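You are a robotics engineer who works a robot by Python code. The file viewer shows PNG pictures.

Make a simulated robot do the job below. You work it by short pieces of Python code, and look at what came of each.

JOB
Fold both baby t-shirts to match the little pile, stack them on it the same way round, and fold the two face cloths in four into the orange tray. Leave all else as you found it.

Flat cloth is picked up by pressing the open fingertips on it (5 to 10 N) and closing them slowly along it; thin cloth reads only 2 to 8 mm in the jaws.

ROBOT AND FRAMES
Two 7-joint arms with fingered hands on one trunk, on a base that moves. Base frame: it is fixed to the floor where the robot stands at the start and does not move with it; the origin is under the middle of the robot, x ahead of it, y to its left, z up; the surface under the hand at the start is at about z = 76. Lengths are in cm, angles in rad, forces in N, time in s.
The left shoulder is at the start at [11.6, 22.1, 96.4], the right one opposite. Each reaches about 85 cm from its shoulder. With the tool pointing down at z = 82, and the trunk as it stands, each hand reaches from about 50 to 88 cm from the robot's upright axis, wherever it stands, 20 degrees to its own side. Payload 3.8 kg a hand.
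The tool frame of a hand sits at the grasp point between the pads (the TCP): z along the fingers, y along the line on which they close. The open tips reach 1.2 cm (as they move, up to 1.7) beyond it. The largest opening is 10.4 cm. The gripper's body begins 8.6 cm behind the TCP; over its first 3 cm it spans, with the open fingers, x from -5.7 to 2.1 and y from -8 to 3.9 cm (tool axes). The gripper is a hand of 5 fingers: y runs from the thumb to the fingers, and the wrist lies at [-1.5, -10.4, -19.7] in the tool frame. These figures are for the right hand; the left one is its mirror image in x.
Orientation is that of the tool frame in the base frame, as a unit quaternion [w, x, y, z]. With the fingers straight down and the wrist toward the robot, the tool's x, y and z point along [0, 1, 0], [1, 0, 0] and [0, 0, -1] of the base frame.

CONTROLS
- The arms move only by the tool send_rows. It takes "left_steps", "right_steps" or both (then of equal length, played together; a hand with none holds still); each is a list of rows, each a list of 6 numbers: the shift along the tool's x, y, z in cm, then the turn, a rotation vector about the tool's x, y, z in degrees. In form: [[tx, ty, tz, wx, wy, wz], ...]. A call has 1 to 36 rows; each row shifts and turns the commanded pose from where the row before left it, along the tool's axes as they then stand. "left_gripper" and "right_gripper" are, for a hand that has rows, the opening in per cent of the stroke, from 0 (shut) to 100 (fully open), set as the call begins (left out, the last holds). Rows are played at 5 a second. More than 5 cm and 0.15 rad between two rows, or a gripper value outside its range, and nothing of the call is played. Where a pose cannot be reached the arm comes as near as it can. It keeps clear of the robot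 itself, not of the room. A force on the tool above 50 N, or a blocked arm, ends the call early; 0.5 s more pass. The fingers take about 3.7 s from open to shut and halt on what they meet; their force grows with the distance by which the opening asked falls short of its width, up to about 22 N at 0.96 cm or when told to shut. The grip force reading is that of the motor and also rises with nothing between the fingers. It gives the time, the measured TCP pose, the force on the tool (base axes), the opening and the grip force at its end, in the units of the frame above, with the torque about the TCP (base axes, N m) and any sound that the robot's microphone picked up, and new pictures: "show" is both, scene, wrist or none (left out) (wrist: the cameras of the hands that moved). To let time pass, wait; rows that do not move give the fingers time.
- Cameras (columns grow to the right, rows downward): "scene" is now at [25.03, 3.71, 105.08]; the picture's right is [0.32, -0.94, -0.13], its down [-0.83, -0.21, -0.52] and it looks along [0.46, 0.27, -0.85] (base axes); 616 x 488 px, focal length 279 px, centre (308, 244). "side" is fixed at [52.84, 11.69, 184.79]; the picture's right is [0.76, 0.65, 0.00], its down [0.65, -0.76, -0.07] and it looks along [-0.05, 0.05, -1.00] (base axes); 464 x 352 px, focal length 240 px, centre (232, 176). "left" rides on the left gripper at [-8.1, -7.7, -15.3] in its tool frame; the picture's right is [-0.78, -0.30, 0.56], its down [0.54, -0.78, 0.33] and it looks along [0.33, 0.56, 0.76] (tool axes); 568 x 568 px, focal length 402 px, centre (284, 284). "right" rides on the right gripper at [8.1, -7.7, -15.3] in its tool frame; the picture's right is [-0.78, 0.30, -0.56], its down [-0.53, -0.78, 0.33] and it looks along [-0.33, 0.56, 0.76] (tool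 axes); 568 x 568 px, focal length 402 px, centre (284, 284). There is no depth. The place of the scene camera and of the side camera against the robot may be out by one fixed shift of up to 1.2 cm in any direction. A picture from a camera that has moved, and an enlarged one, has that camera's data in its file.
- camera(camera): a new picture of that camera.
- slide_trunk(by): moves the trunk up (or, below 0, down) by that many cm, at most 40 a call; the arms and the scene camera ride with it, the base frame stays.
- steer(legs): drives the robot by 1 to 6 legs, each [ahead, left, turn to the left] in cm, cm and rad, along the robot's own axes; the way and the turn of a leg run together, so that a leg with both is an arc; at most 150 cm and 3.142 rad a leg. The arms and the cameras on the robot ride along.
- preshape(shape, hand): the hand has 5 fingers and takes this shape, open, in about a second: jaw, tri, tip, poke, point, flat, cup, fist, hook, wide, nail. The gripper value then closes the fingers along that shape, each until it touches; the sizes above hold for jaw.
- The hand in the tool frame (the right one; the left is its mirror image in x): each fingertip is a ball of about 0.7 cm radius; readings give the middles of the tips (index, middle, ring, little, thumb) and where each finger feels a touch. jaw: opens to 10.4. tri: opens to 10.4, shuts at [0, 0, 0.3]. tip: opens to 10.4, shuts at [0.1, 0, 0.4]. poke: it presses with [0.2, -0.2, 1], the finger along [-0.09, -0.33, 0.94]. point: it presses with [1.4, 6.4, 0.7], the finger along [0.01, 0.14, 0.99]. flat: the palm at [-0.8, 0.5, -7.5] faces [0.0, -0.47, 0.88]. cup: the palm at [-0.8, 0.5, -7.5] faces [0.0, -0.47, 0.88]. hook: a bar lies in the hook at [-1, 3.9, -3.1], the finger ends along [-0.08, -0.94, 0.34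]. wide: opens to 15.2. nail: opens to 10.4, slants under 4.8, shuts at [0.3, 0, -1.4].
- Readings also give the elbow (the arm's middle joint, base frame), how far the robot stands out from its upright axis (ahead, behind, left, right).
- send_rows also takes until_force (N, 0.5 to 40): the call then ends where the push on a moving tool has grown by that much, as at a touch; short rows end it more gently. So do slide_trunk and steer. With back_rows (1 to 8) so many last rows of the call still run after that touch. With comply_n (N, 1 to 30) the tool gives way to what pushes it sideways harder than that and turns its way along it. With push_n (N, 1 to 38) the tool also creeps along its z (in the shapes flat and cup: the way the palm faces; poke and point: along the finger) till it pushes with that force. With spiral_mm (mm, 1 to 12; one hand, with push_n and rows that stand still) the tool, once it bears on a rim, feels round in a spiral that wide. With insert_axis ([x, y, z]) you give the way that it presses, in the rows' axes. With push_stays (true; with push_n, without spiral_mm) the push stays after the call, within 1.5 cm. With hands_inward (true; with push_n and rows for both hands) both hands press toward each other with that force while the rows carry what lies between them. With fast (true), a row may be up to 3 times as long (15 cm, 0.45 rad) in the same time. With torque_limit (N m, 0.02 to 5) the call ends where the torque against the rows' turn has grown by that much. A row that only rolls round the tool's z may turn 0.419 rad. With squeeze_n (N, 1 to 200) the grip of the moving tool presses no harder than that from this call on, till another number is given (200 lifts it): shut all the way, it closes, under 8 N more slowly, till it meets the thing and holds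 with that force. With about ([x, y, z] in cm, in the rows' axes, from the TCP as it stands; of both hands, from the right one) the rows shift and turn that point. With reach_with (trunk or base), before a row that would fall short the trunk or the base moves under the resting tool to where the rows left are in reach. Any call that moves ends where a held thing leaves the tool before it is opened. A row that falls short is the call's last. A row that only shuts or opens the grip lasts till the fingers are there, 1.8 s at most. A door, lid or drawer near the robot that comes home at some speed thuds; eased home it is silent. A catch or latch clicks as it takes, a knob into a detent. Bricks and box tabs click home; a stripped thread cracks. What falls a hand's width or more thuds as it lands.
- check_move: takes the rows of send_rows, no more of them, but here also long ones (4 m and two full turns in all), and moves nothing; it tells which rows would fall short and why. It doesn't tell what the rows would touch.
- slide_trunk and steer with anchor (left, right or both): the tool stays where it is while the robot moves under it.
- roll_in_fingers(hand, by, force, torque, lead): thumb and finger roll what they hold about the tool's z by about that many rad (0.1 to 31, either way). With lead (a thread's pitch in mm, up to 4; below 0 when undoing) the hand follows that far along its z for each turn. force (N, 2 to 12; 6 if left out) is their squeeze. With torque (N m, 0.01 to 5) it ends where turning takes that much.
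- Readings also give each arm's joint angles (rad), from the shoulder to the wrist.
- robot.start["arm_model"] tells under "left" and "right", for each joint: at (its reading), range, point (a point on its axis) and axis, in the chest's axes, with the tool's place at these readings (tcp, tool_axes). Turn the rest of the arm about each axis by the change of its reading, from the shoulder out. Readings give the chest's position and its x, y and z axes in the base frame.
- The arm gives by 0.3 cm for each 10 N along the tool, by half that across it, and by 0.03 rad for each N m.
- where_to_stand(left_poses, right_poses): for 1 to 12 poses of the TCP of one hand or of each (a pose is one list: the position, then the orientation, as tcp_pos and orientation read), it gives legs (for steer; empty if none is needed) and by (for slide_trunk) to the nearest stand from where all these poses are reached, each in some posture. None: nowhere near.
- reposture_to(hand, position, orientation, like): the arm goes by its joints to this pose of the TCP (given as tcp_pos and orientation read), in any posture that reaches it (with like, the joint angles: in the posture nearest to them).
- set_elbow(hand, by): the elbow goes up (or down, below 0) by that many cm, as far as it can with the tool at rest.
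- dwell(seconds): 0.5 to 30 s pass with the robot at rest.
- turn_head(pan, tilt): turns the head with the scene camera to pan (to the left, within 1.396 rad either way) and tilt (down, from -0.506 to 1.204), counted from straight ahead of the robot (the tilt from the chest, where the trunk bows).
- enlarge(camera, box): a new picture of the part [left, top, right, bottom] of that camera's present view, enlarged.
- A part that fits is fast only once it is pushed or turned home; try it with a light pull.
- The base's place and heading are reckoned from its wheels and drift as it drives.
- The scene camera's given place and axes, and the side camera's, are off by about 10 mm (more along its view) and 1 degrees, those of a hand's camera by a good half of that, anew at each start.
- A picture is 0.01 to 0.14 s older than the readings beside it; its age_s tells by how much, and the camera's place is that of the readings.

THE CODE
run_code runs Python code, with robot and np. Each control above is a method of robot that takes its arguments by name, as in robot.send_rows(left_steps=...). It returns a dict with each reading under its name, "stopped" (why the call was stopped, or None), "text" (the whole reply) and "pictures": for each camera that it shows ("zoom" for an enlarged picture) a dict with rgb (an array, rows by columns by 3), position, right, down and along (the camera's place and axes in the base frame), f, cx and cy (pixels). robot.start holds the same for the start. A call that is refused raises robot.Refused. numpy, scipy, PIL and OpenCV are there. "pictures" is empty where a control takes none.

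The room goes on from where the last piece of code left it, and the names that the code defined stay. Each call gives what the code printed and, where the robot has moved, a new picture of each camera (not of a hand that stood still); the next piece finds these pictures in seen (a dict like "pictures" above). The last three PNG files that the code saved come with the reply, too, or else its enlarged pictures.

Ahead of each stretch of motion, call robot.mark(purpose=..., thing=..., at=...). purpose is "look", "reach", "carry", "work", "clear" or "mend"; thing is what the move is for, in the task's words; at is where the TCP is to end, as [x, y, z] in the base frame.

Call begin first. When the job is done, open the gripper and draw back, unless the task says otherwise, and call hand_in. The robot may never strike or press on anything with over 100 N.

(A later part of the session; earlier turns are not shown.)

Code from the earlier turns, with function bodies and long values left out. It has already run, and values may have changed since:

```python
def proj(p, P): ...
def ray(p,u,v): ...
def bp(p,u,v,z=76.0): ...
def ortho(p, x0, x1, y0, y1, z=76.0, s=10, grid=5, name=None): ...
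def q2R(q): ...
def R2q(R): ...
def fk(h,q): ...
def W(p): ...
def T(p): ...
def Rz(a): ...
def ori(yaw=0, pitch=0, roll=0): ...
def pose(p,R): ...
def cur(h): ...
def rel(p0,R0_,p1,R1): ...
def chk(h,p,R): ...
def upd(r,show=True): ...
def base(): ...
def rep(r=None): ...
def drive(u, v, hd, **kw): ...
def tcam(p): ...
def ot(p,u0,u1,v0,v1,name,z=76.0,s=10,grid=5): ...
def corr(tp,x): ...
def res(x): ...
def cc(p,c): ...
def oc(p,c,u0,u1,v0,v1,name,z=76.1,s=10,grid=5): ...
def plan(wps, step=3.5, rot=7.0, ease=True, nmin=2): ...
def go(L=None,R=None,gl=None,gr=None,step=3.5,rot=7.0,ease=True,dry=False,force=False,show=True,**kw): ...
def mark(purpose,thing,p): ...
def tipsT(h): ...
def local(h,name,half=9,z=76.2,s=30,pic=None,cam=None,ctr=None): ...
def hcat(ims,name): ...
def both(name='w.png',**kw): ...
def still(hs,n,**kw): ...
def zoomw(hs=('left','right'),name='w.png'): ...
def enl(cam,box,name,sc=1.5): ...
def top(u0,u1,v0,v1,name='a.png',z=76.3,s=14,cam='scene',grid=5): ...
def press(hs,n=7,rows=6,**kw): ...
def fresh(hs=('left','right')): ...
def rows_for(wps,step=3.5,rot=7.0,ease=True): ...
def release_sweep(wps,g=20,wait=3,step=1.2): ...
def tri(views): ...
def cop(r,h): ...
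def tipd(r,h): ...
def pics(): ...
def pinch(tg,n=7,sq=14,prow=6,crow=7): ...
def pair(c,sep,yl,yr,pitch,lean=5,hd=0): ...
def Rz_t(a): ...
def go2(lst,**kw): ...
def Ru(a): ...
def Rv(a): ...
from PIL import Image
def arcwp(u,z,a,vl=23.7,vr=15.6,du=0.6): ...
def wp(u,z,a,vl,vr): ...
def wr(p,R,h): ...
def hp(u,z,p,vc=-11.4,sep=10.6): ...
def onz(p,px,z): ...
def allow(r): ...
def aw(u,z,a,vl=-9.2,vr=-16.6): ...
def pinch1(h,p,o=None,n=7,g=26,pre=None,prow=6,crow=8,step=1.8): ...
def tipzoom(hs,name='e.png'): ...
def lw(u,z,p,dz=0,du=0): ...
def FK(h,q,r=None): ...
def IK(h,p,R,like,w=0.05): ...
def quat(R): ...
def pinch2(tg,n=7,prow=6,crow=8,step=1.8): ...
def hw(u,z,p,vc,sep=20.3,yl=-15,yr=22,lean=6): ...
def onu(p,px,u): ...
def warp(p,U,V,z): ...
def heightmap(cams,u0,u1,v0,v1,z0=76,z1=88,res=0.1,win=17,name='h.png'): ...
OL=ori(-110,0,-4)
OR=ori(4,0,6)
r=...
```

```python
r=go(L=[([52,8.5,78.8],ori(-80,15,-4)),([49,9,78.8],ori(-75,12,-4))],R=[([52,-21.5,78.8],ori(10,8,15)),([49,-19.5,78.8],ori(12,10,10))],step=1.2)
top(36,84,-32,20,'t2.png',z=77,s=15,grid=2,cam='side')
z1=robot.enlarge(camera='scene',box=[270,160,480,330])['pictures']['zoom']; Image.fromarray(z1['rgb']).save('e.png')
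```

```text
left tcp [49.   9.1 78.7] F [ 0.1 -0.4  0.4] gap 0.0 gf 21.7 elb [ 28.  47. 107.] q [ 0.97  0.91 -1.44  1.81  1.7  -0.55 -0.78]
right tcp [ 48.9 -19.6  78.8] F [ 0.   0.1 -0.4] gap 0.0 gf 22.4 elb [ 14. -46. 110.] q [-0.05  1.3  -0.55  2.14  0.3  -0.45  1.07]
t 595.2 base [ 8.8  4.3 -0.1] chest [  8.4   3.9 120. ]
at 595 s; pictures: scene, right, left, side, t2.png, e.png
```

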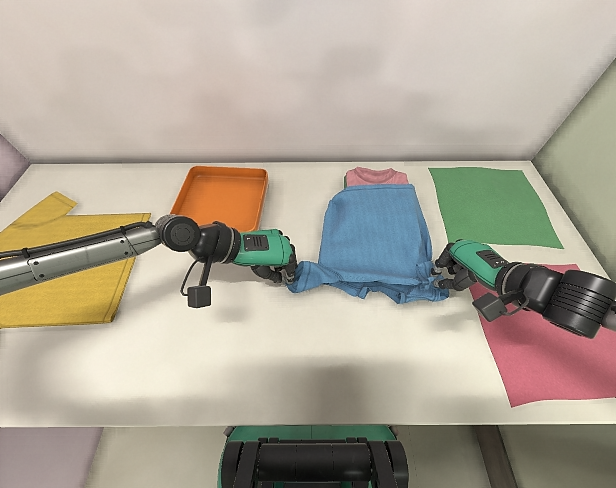

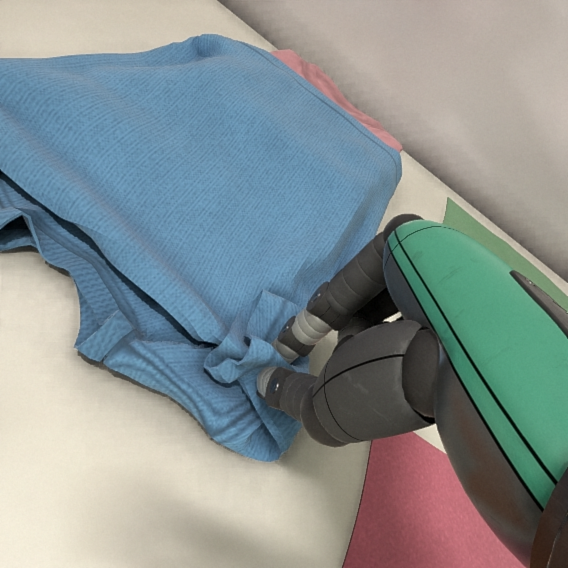

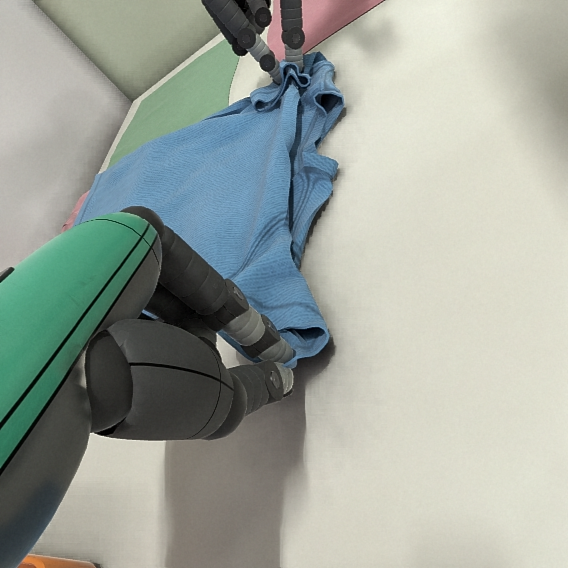

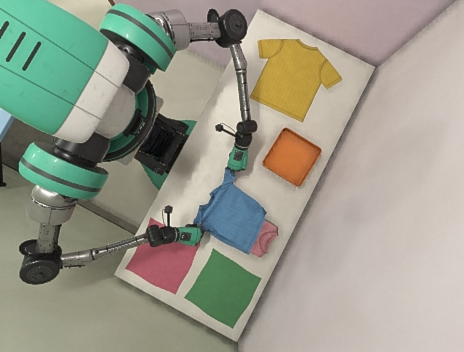

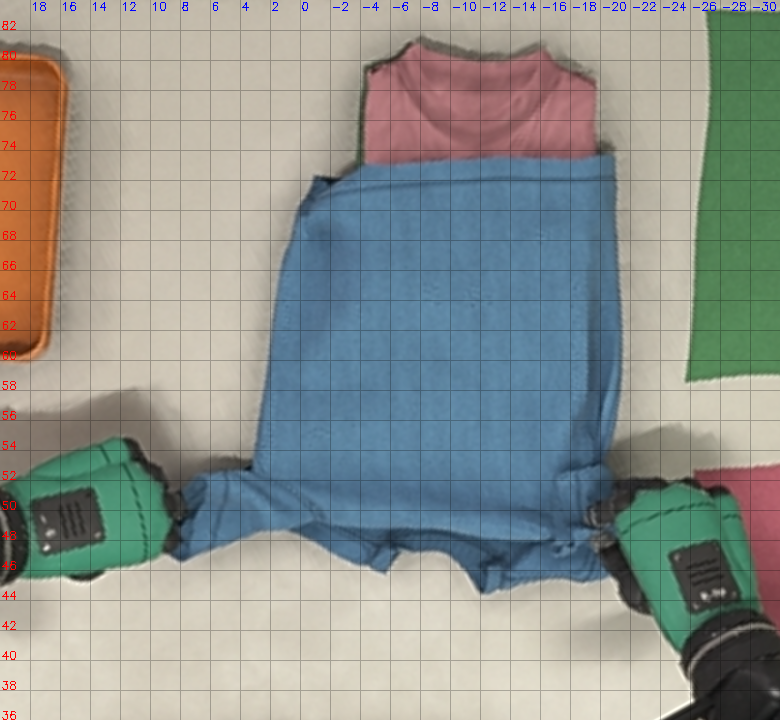

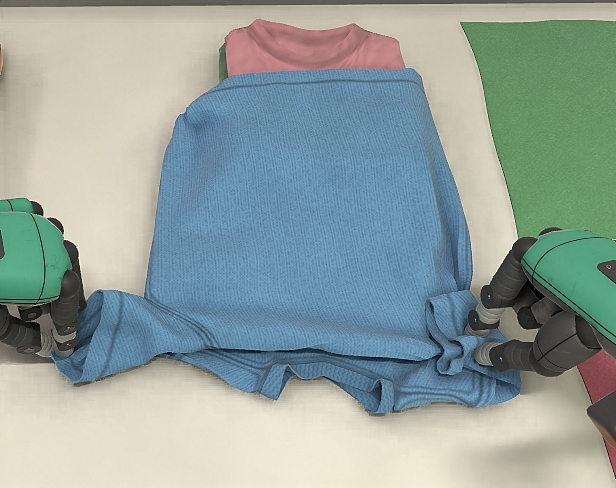

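```python
r=release_sweep({'right':[([48.8,-19.5,81.5],ori(14,8,9)),([47,-16.5,84.5],ori(40,2,6))]},g=20,wait=4,step=1.4)
fresh(); local('right','w.png',z=77,half=11,s=30,ctr=[48,-12,0])
z1=robot.enlarge(camera='scene',box=[280,230,460,330])['pictures']['zoom']; Image.fromarray(z1['rgb']).resize((924,732)).save('e.png')
```

```text
left tcp [49.   9.  78.7] F [ 0.2 -0.3  0.7] gap 0.0 gf 21.6 elb [ 28.  47. 107.] q [ 0.97  0.91 -1.44  1.81  1.69 -0.55 -0.77]
right tcp [ 47.  -16.5  84.5] F [-0.  -0.1 -0.4] gap 1.89 gf 0.2 elb [ 16. -46. 113.] q [ 0.32  1.38 -0.7   2.2   1.18 -0.64  0.08]
t 598.8 base [ 8.8  4.3 -0.1] chest [  8.4   3.9 120. ]
at 599 s; pictures: scene, right, side, w.png, e.png
```

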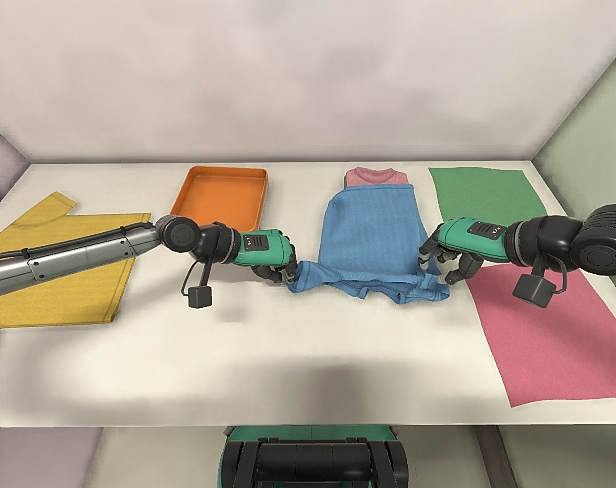

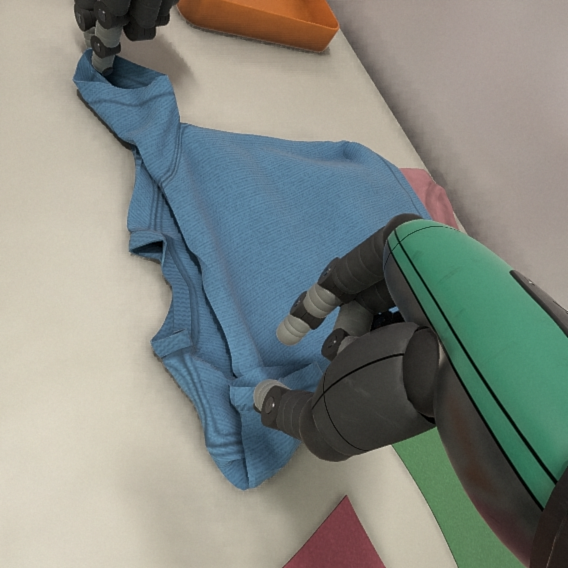

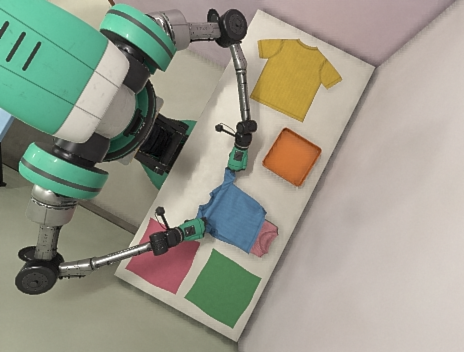

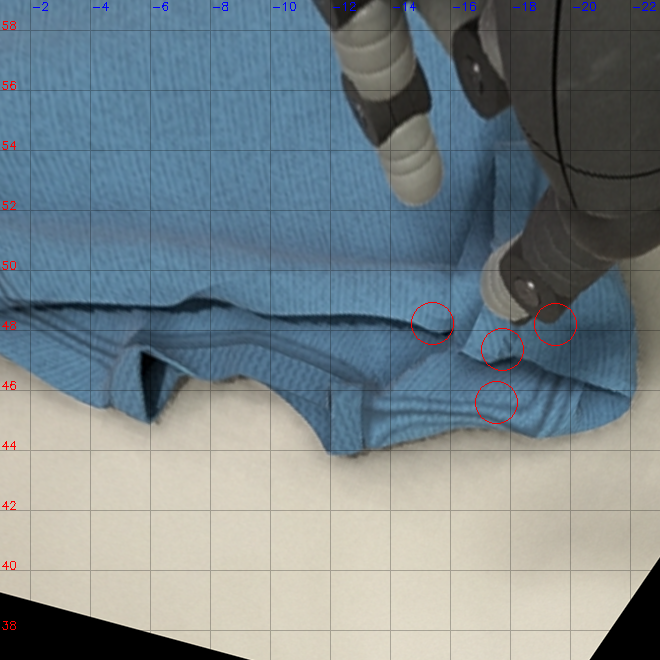

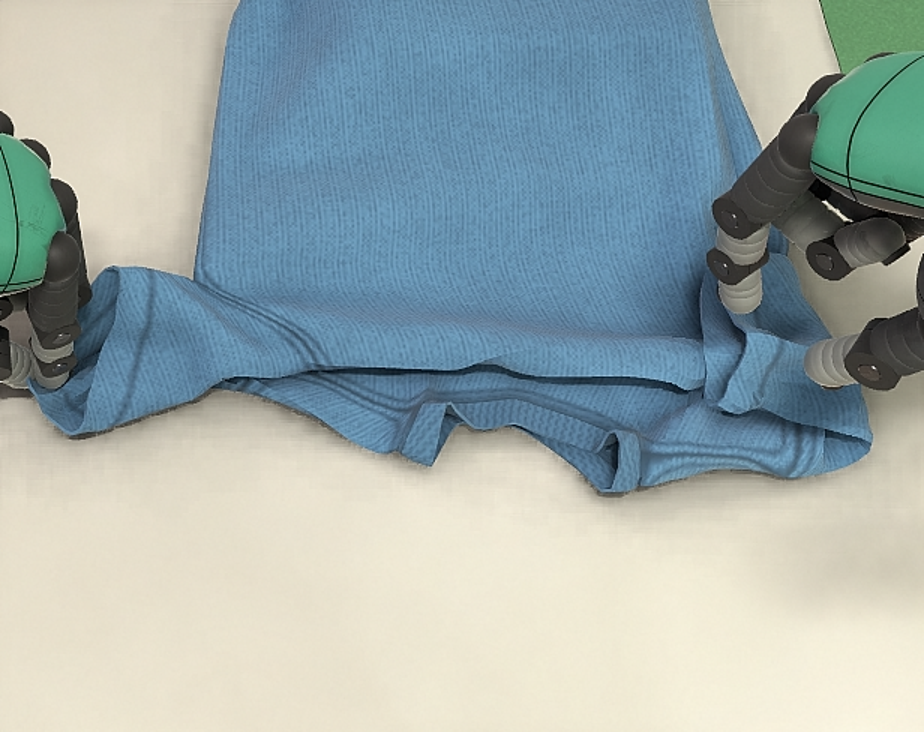

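```python
r=drive(-2.0,8.0,0,anchor='both'); print(r['stopped'])
OR=ori(62,6,6)
r=go(R=[([45.9,-14.6,81],OR),([45.8,-14.4,77.8],OR)],gr=6,step=1.6,show=False)
r=press(['right'],4,4); print(cur('right')[0],r['right_ft_force'],tipsT('right').round(1)[[0,4]])
z=cur('right')[0][2]
r=go(R=[([40,-13.5,z],OR)],step=1.0,push_n=4,gr=6)
top(26,80,-30,18,'t2.png',z=77,s=15,grid=2)
```

```text
left tcp [49.3  9.  78.7] F [ 0.1 -0.5  0.7] gap 0.0 gf 22.2 elb [ 23.  43. 105.] q [ 1.05  0.57 -1.36  1.32  1.84 -0.71 -0.96]
right tcp [ 47.2 -16.6  84.5] F [ 0.   0.2 -0.7] gap 1.89 gf 0.0 elb [ 11. -39. 107.] q [ 0.56  1.08 -0.68  1.77  1.39 -0.87 -0.29]
t 601.8 base [-1.7  7.5 -0.1] chest [ -2.2   7.6 120.1]
None
[ 45.78061112 -14.31139565  77.29      ] [0.0, -1.0, 4.1] [[ 46.2 -13.3  77. ]
 [ 45.3 -15.2  76.9]]
left tcp [49.2  9.  78.7] F [ 0.1 -0.3  0.5] gap 0.0 gf 22.0 elb [ 23.  43. 105.] q [ 1.05  0.57 -1.36  1.32  1.84 -0.71 -0.96]
right tcp [ 40.1 -13.6  77.4] F [ 1.4 -0.5  4.5] gap 0.68 gf 0.0 elb [  8. -39. 105.] q [ 0.35  1.04 -0.67  1.74  1.64 -0.84 -0.88]
t 607.0 base [-1.7  7.5 -0.1] chest [ -2.3   7.6 120.1]
at 607 s; pictures: scene, right, side, t2.png
```

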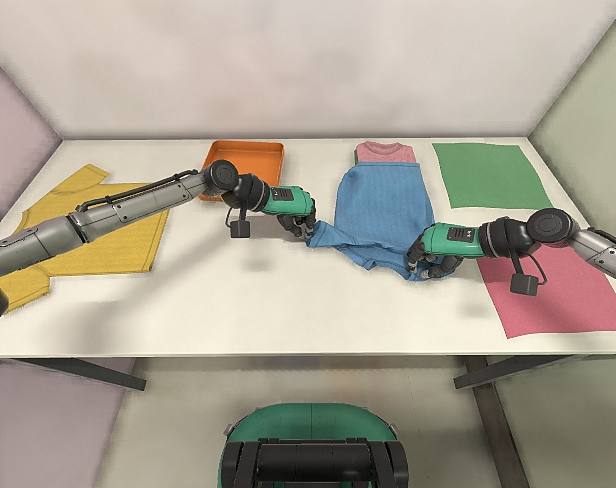

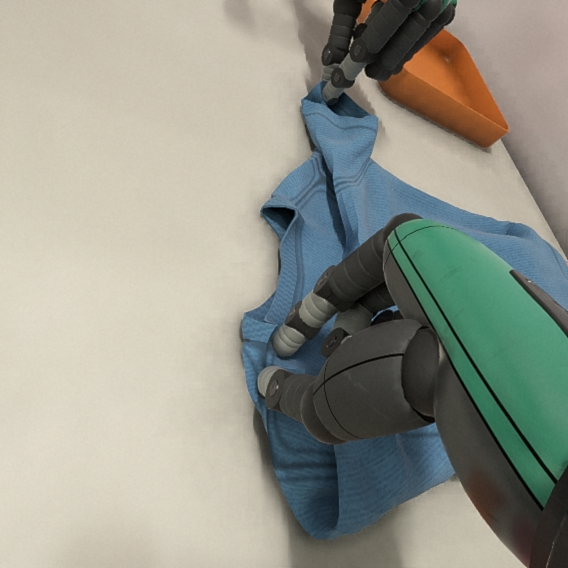

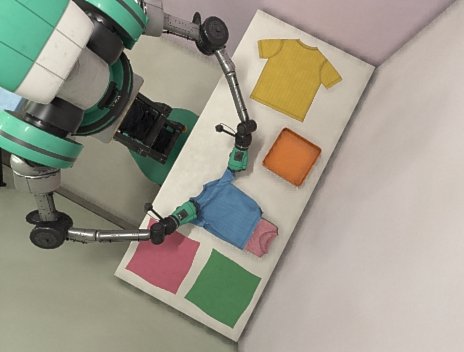

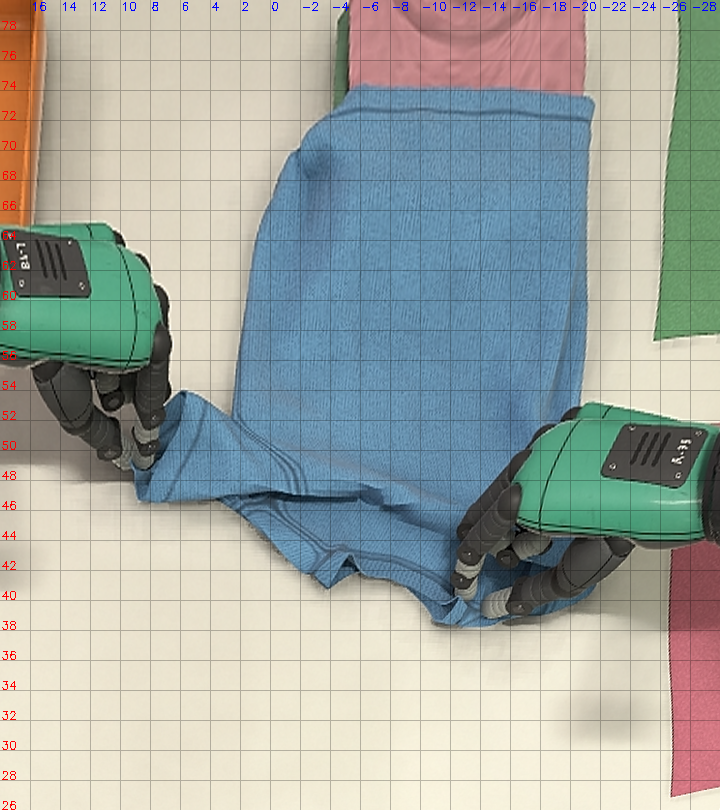

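```python
z=cur('right')[0][2]
r=go(L=[([46,10.5,78.3],ori(-75,8,-4)),([36.5,13,78.3],ori(-70,6,-4))],R=[([36,-12.7,z],OR),([27.6,-11,z],ori(55,6,6))],step=1.0,push_n=3.5,gr=6)
top(22,76,-30,22,'t2.png',z=76.8,s=15,grid=2)
```

```text
left tcp [36.5 12.7 77.1] F [ 0.5 -0.6  3.3] gap 0.0 gf 22.2 elb [ 18.  51. 107.] q [ 0.98  0.91 -1.52  1.88  1.35 -0.54 -0.38]
right tcp [ 27.4 -11.1  77.4] F [-0.  -0.2  0.8] gap 0.85 gf 5.8 elb [  3. -43. 113.] q [-0.01  1.4  -0.69  2.2   1.34 -0.38 -0.43]
t 610.8 base [-1.7  7.5 -0.1] chest [ -2.3   7.6 120.1]
at 611 s; pictures: scene, right, left, side, t2.png
```

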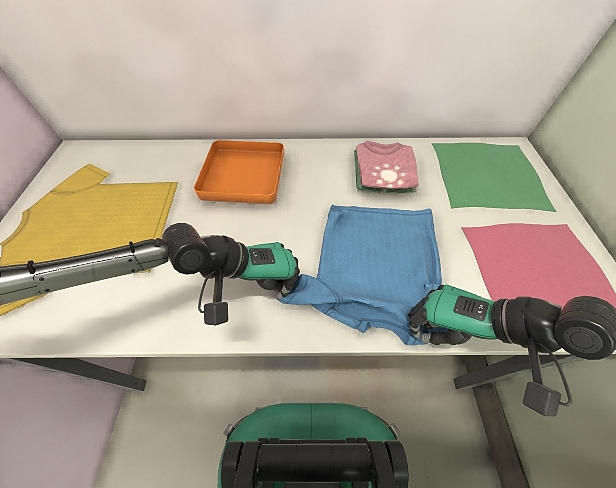

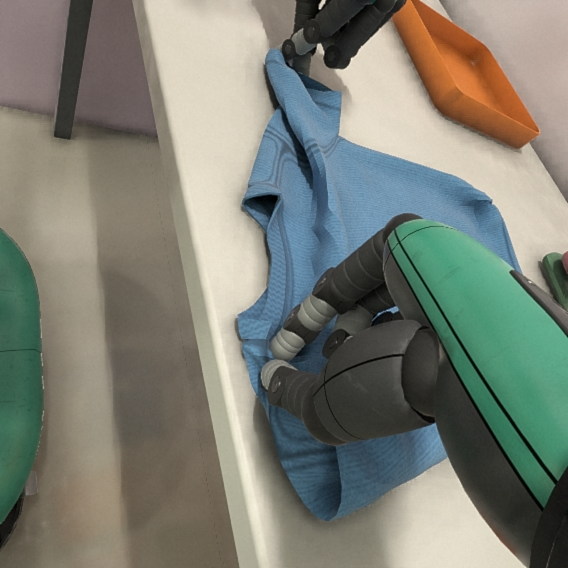

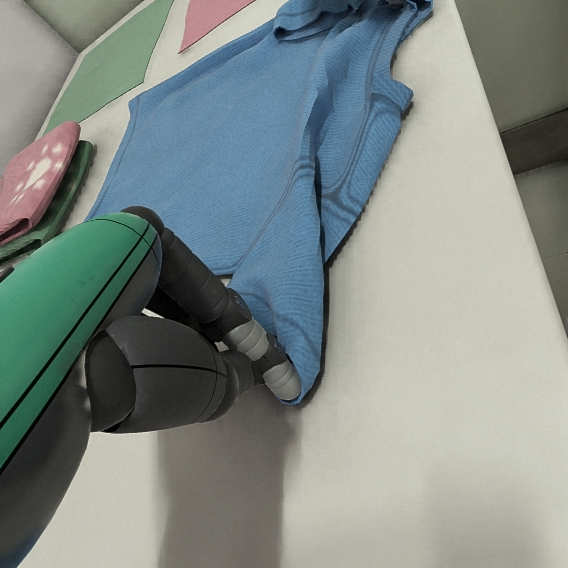

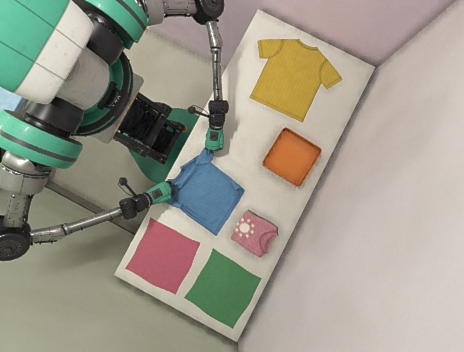

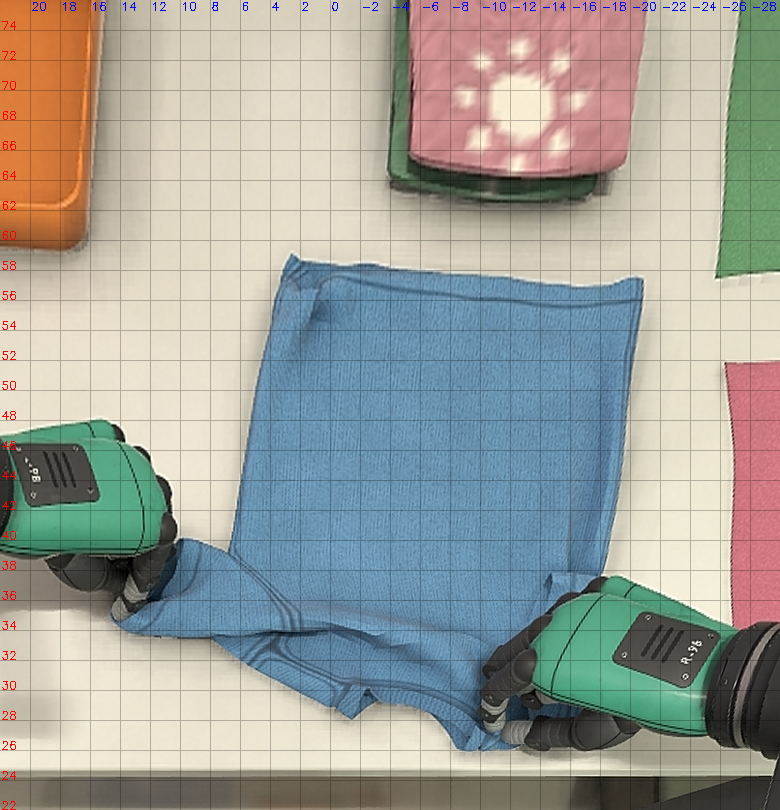

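```python
mark('reach','blue t-shirt',[54.2,2.6,77.3])
OR=ori(-6,0,20)
r=go(R=[([27.8,-11,80.5],ori(52,8,6)),([38,-9,85],ori(30,10,12)),([50,-1,84],ori(0,2,18)),([54,2.5,81],OR)],gr=29,step=2.5)
if r:
    fresh(); local('right','w.png',z=76.6,half=7,s=40); print(allow(r),tipsT('right').round(1)[[0,4]])
    top(22,64,-24,18,'t2.png',z=76.8,s=20,grid=2)
```

```text
left tcp [36.5 12.8 77.1] F [-0.2 -0.6  3.2] gap 0.0 gf 22.1 elb [ 18.  51. 107.] q [ 0.98  0.91 -1.52  1.88  1.35 -0.55 -0.38]
right tcp [54.   2.5 81. ] F [-0.2  0.2 -0.6] gap 3.04 gf 0.1 elb [ 16. -23.  95.] q [ 0.54  0.37 -0.67  1.62  0.31 -1.07  0.92]
t 614.6 base [-1.7  7.5 -0.1] chest [ -2.3   7.6 120.1]
['left_touch: [-, -, -, -, [0.35, 0.21, -0.11]]', 'right : [2.094, -2.094]'] [[56.3  2.5 80.7]
 [51.7  2.9 80.8]]
at 615 s; pictures: scene, right, side, w.png, t2.png
```

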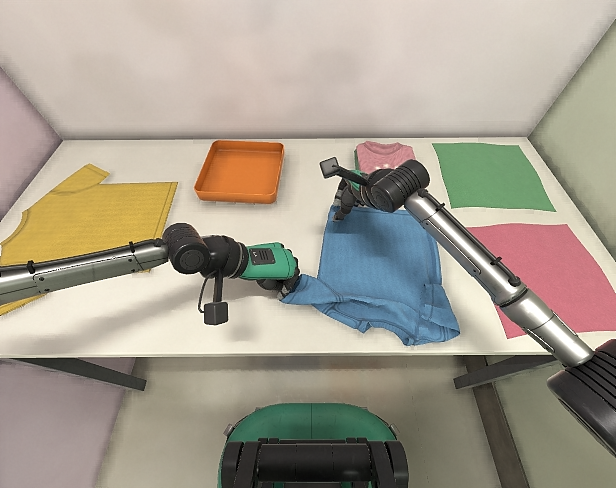

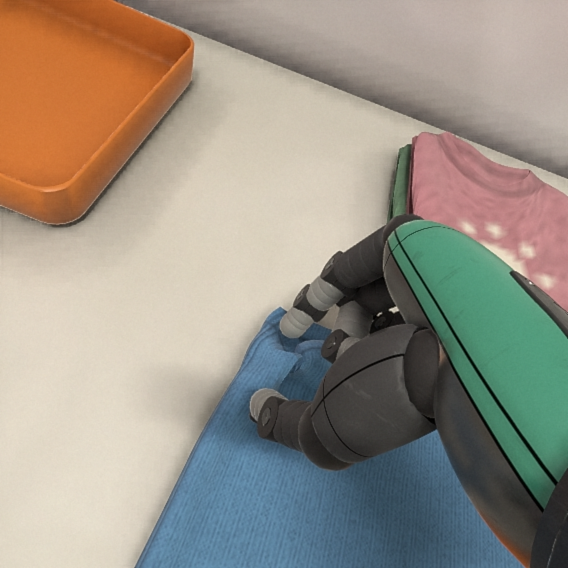

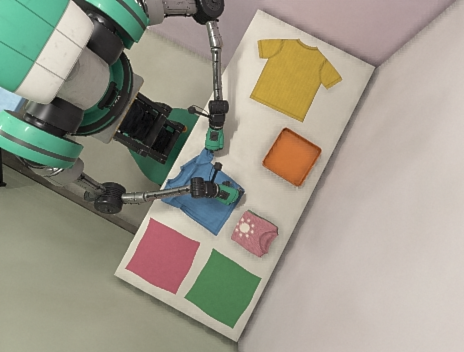

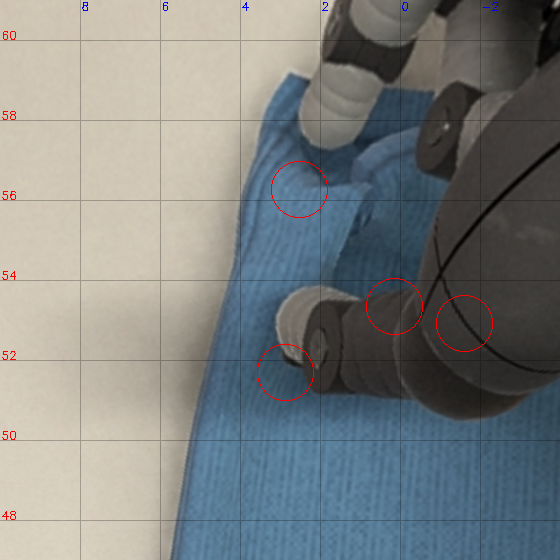

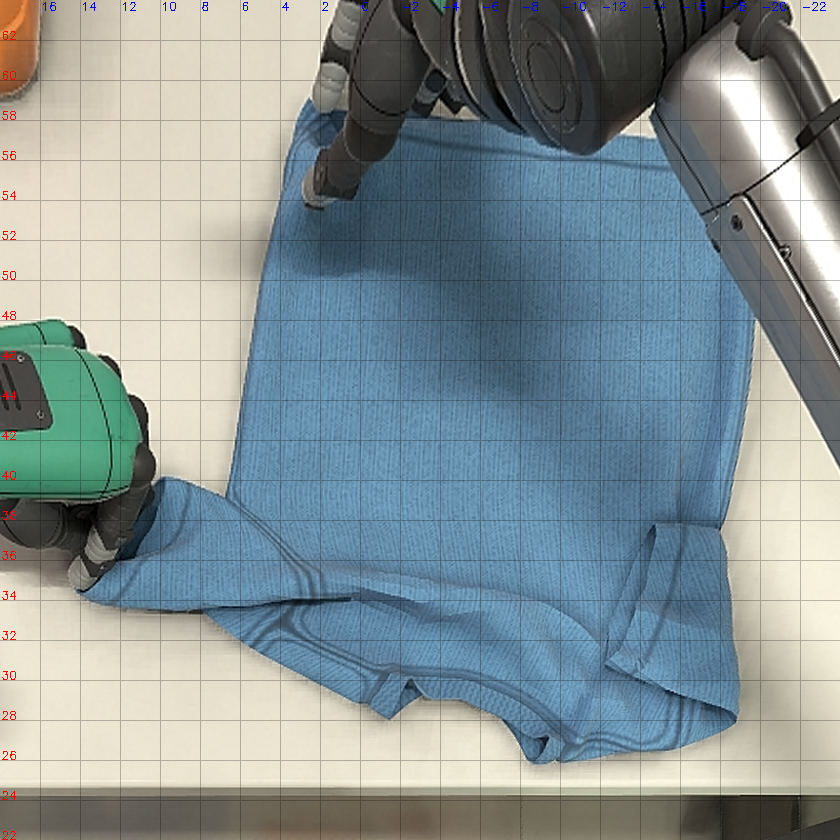

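```python
print(r['left_fingertips'],tipsT('left').round(1))
a=robot.enlarge(camera='left',box=[190,270,370,450])['pictures']['zoom']
b=robot.enlarge(camera='scene',box=[255,255,335,320])['pictures']['zoom']
c=robot.enlarge(camera='side',box=[190,130,230,170])['pictures']['zoom']
hcat([Image.fromarray(a['rgb']),Image.fromarray(b['rgb']).resize((717,568)),Image.fromarray(c['rgb']).resize((748,568))],'e.png')
```

```text
[[-0.54, -1.23, -0.39], [0.89, 0.01, -5.8], [2.51, -0.51, -6.54], [3.74, -0.54, -7.05], [0.77, 0.62, -0.05]] [[35.6 13.8 77.4]
 [37.5 13.8 82.8]
 [38.9 14.9 83.3]
 [40.1 15.4 83.7]
 [37.4 12.4 77.1]]
at 615 s; pictures: none, as the robot has not moved
```

View e.png

```text
The path e.png is not an absolute path, it should start with `/`. Maybe you meant /e.png?
```

```python
import os; print(os.getcwd())
hcat([Image.fromarray(a['rgb']),Image.fromarray(b['rgb']).resize((717,568))],'e3.png')
```

```text
/workdir/runs/start0
at 615 s; pictures: e3.png
```

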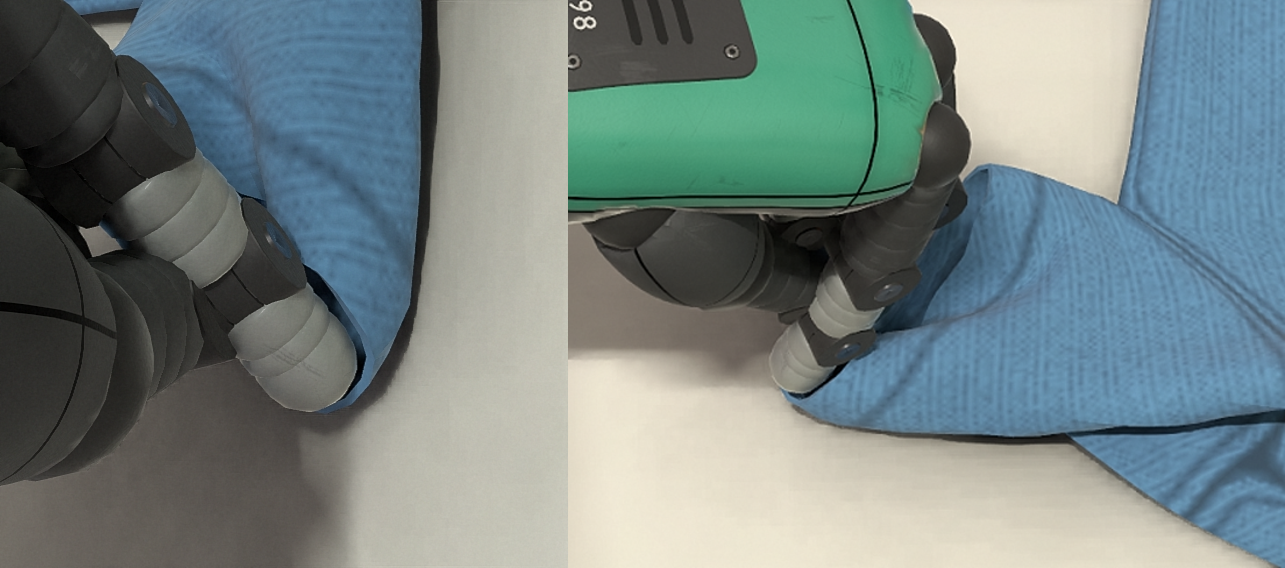

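```python
r=go(L=[([36.5,13,80],ori(-66,5,-4)),([36.8,12,82],ori(-42,0,-5))],gl=29,step=0.8,rot=4)
fresh(); both(z=76.8,half=7,s=36); print(tipsT('left').round(1)[[0,4]])
```

```text
left tcp [36.7 12.  81.9] F [-0.2 -0.1  0.4] gap 3.28 gf 0.0 elb [ 17.  51. 106.] q [ 0.9   0.9  -1.35  2.12  0.7  -0.88  0.61]
right tcp [54.   2.5 81. ] F [-0.2  0.1 -0.5] gap 3.04 gf 0.0 elb [ 16. -23.  95.] q [ 0.54  0.37 -0.67  1.63  0.31 -1.07  0.92]
t 617.5 base [-1.7  7.5 -0.1] chest [ -2.2   7.5 120.1]
[[38.4 10.4 81.6]
 [34.8 13.5 81.7]]
at 617 s; pictures: scene, left, side, w.png
```

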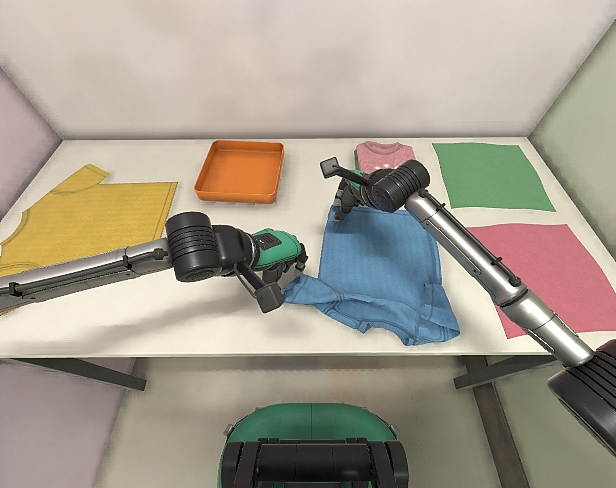

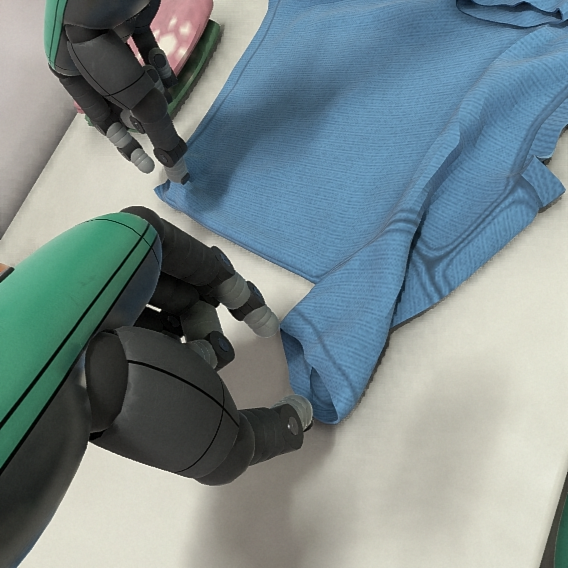

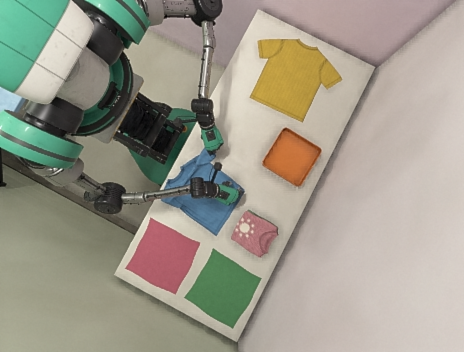

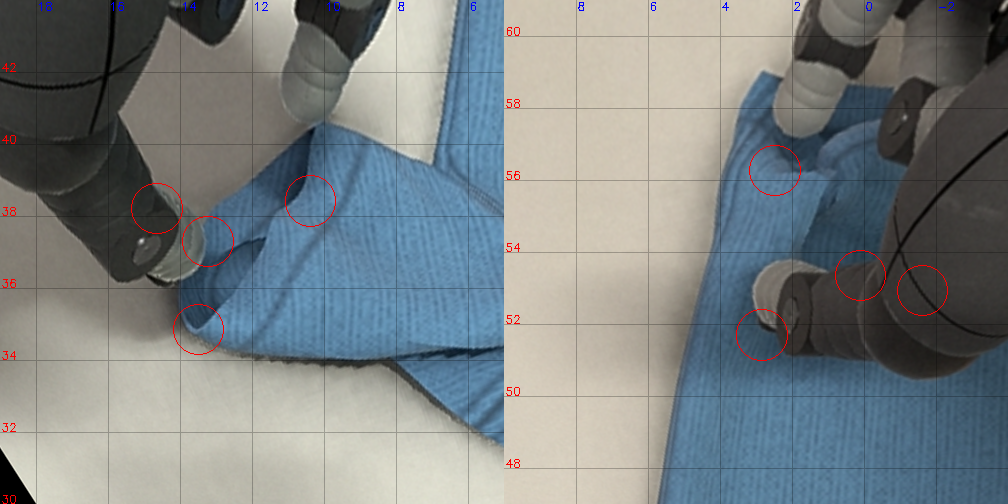

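```python
OL=ori(-34,0,-4); OR=ori(-12,0,20)
r=pinch2({'left':[([37.1,10.5,80],OL),([37.1,10.5,77.9],OL)],'right':[([54.2,3.0,79.5],OR),([54.2,3.0,77.8],OR)]},step=1.2)
tipzoom(['left','right'],'e4.png')
```

```text
['left : [3.142, -2.094]', 'right : [1.92, -0.873]']
left pressed [37.1 10.4 77.4] [1.3, -1.9, 7.4] 2.47
right pressed [54.3  3.3 77.5] [-0.9, -0.2, 7.8] 3.02
left shut d [1.32 6.23] gap 0.58 gf 22.4 [37.1 10.4 77.4] 624.5
right shut d [1.58 6.33] gap 0.0 gf 21.6 [54.2  3.3 77.5] 624.5
at 625 s; pictures: scene, right, left, side, e4.png
```

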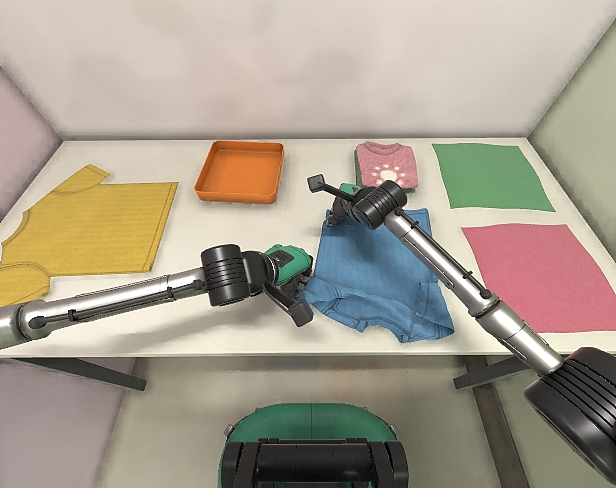

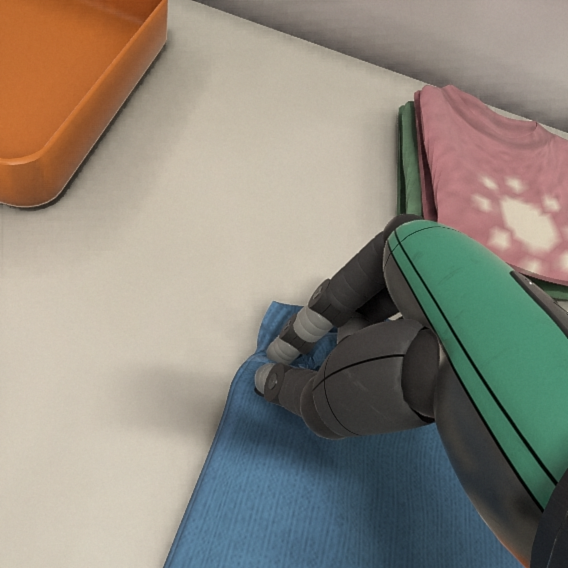

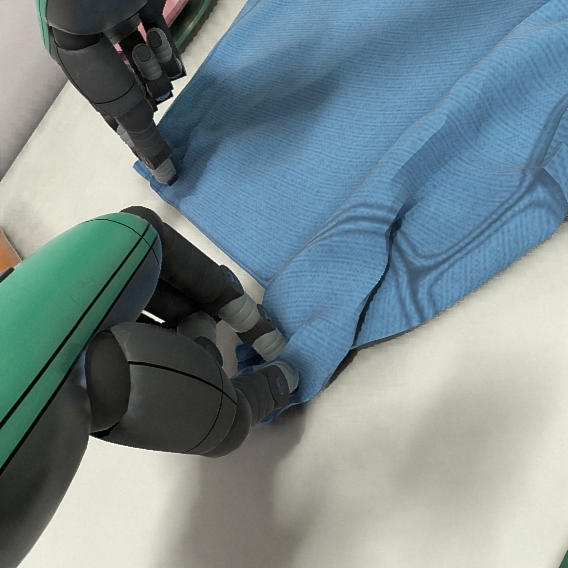

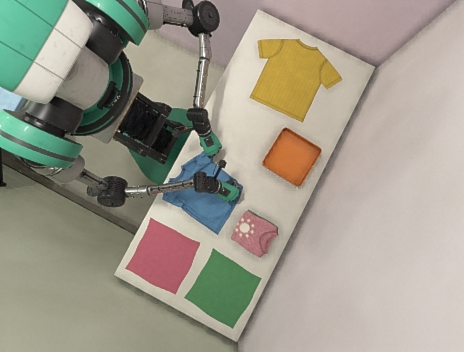

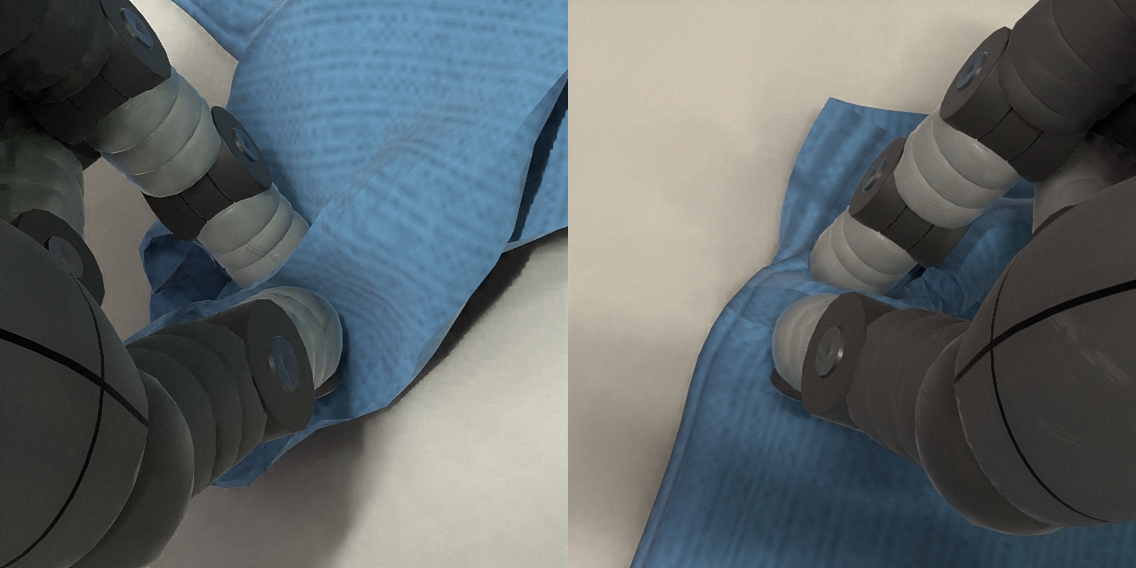

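```python
print(cur('left'),cur('right'),base())
```

```text
(array([37.05378522, 10.36662918, 77.4       ]), array([[ 0.3676082 ,  0.92984291, -0.01601159],
       [ 0.92734947, -0.367808  , -0.06884943],
       [-0.06990834,  0.01046128, -0.99749856]])) (array([54.23681792,  3.3492659 , 77.49      ]), array([[-1.27784476e-02,  9.99918023e-01, -8.11774327e-04],
       [ 9.39910705e-01,  1.22885838e-02,  3.41199147e-01],
       [ 3.41181152e-01,  3.59700003e-03, -9.39990683e-01]])) (np.float64(-1.6924891866585432), np.float64(7.510071927288307), np.float64(-0.10952006614805392))
at 625 s; pictures: none, as the robot has not moved
```

```python
z=top(20,88,-30,30,'c1a.png',cam='scene',s=13)
z=top(20,88,-30,30,'c1b.png',cam='side',s=13)
p=robot.camera(camera='scene')['pictures']['scene']; Image.fromarray(p['rgb']).resize((1232,976)).save('c1c.png')
```

```text
at 630 s; pictures: c1a.png, c1b.png, c1c.png
```

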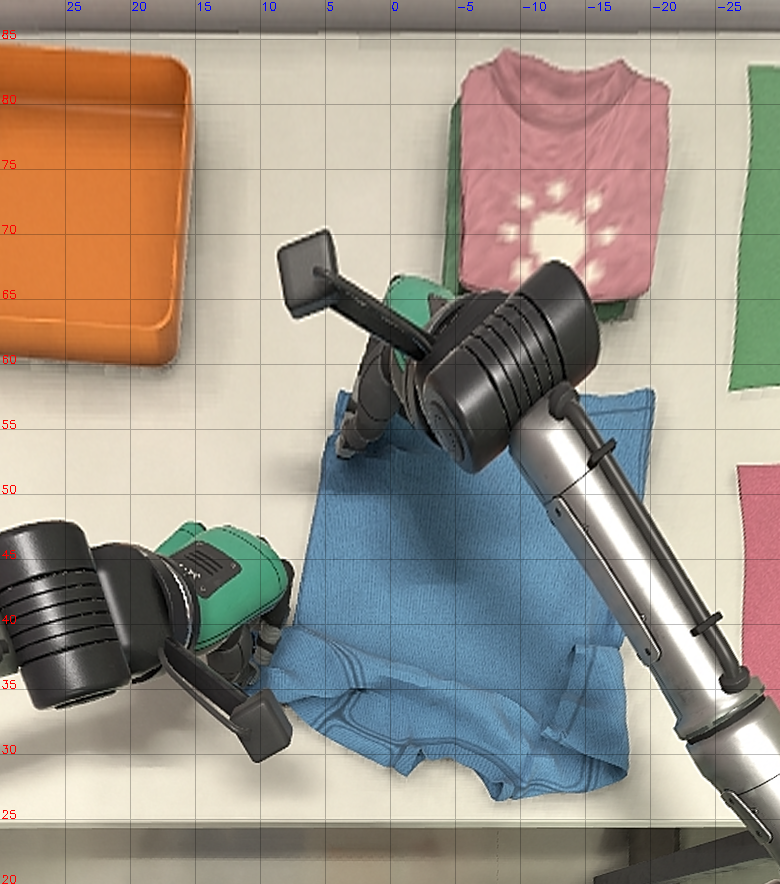

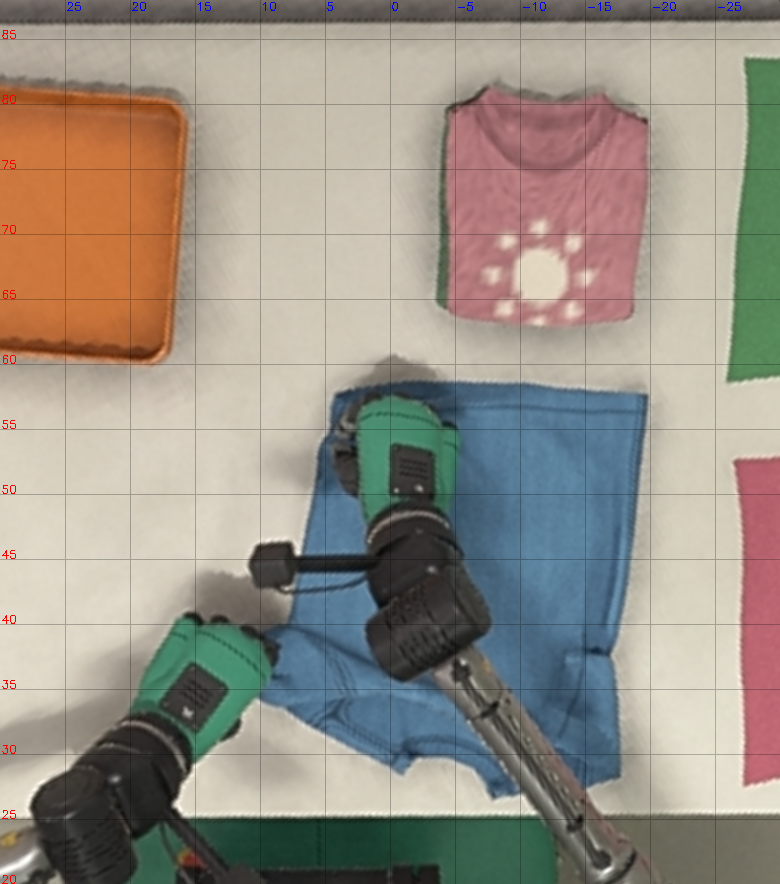

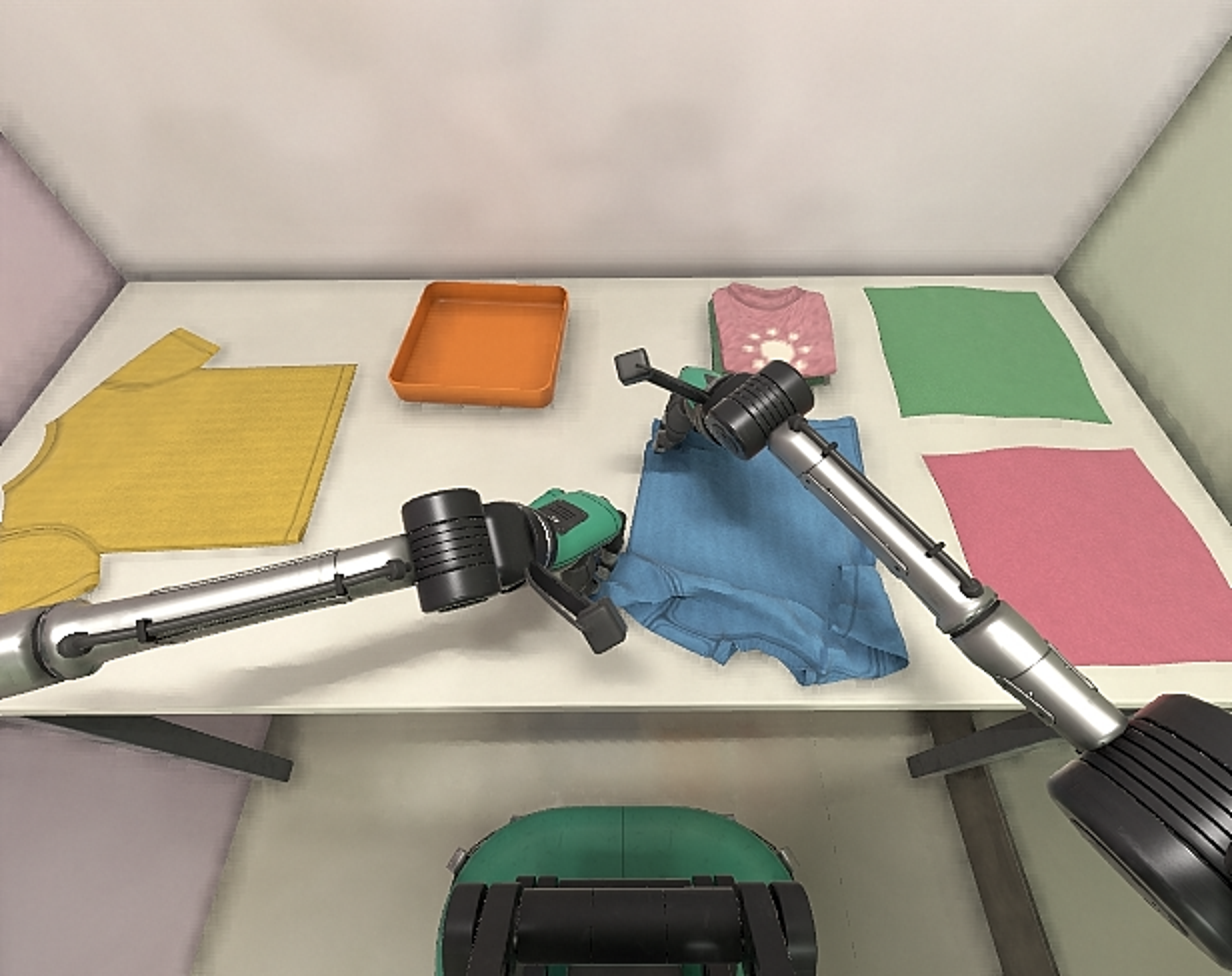

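```python
mark('work','blue baby t-shirt: fold the left side in',[35.4,-8.2,79])
path=[(([37.0,9.6,80.5],ori(-34,0,-3)),([54.15,3.0,79.3],ori(-12,0,22))),
      (([36.6,6.2,84.0],ori(-32,0,0)),([53.9,1.2,81.0],ori(-12,0,27))),
      (([36.1,0.8,85.3],ori(-29,0,3)),([53.6,-1.6,81.6],ori(-12,0,31))),
      (([35.7,-4.0,83.8],ori(-27,0,6)),([53.4,-3.7,81.0],ori(-12,0,34)))]
r=go2(path,step=1.5)
print(tipd(r,'left'),tipd(r,'right'),r['left_elbow'] if 'left_elbow' in r else '',T(r['right_elbow']) if 'right_elbow' in r else '')
z=top(20,70,-30,20,'c2a.png',cam='scene',s=15)
```

```text
left tcp [35.8 -4.  83.4] F [-0.3 -0.5  0.6] gap 0.58 gf 21.8 elb [ 24.  33. 101.] q [ 0.94  0.21 -1.46  1.87  0.27 -1.48  1.04]
right tcp [53.4 -3.7 80.5] F [-0.3  0.9 -0.5] gap 0.0 gf 22.0 elb [ 11. -28.  95.] q [ 0.35  0.52 -0.5   1.7   0.51 -0.83  0.93]
t 633.8 base [-1.7  7.5 -0.1] chest [ -2.3   7.6 120.1]
[1.32 6.23] [1.33 6.32] [15.99, 37.4, 100.6] [ 10.89773126 -27.75571389  95.2       ]
at 634 s; pictures: scene, right, left, side, c2a.png
```

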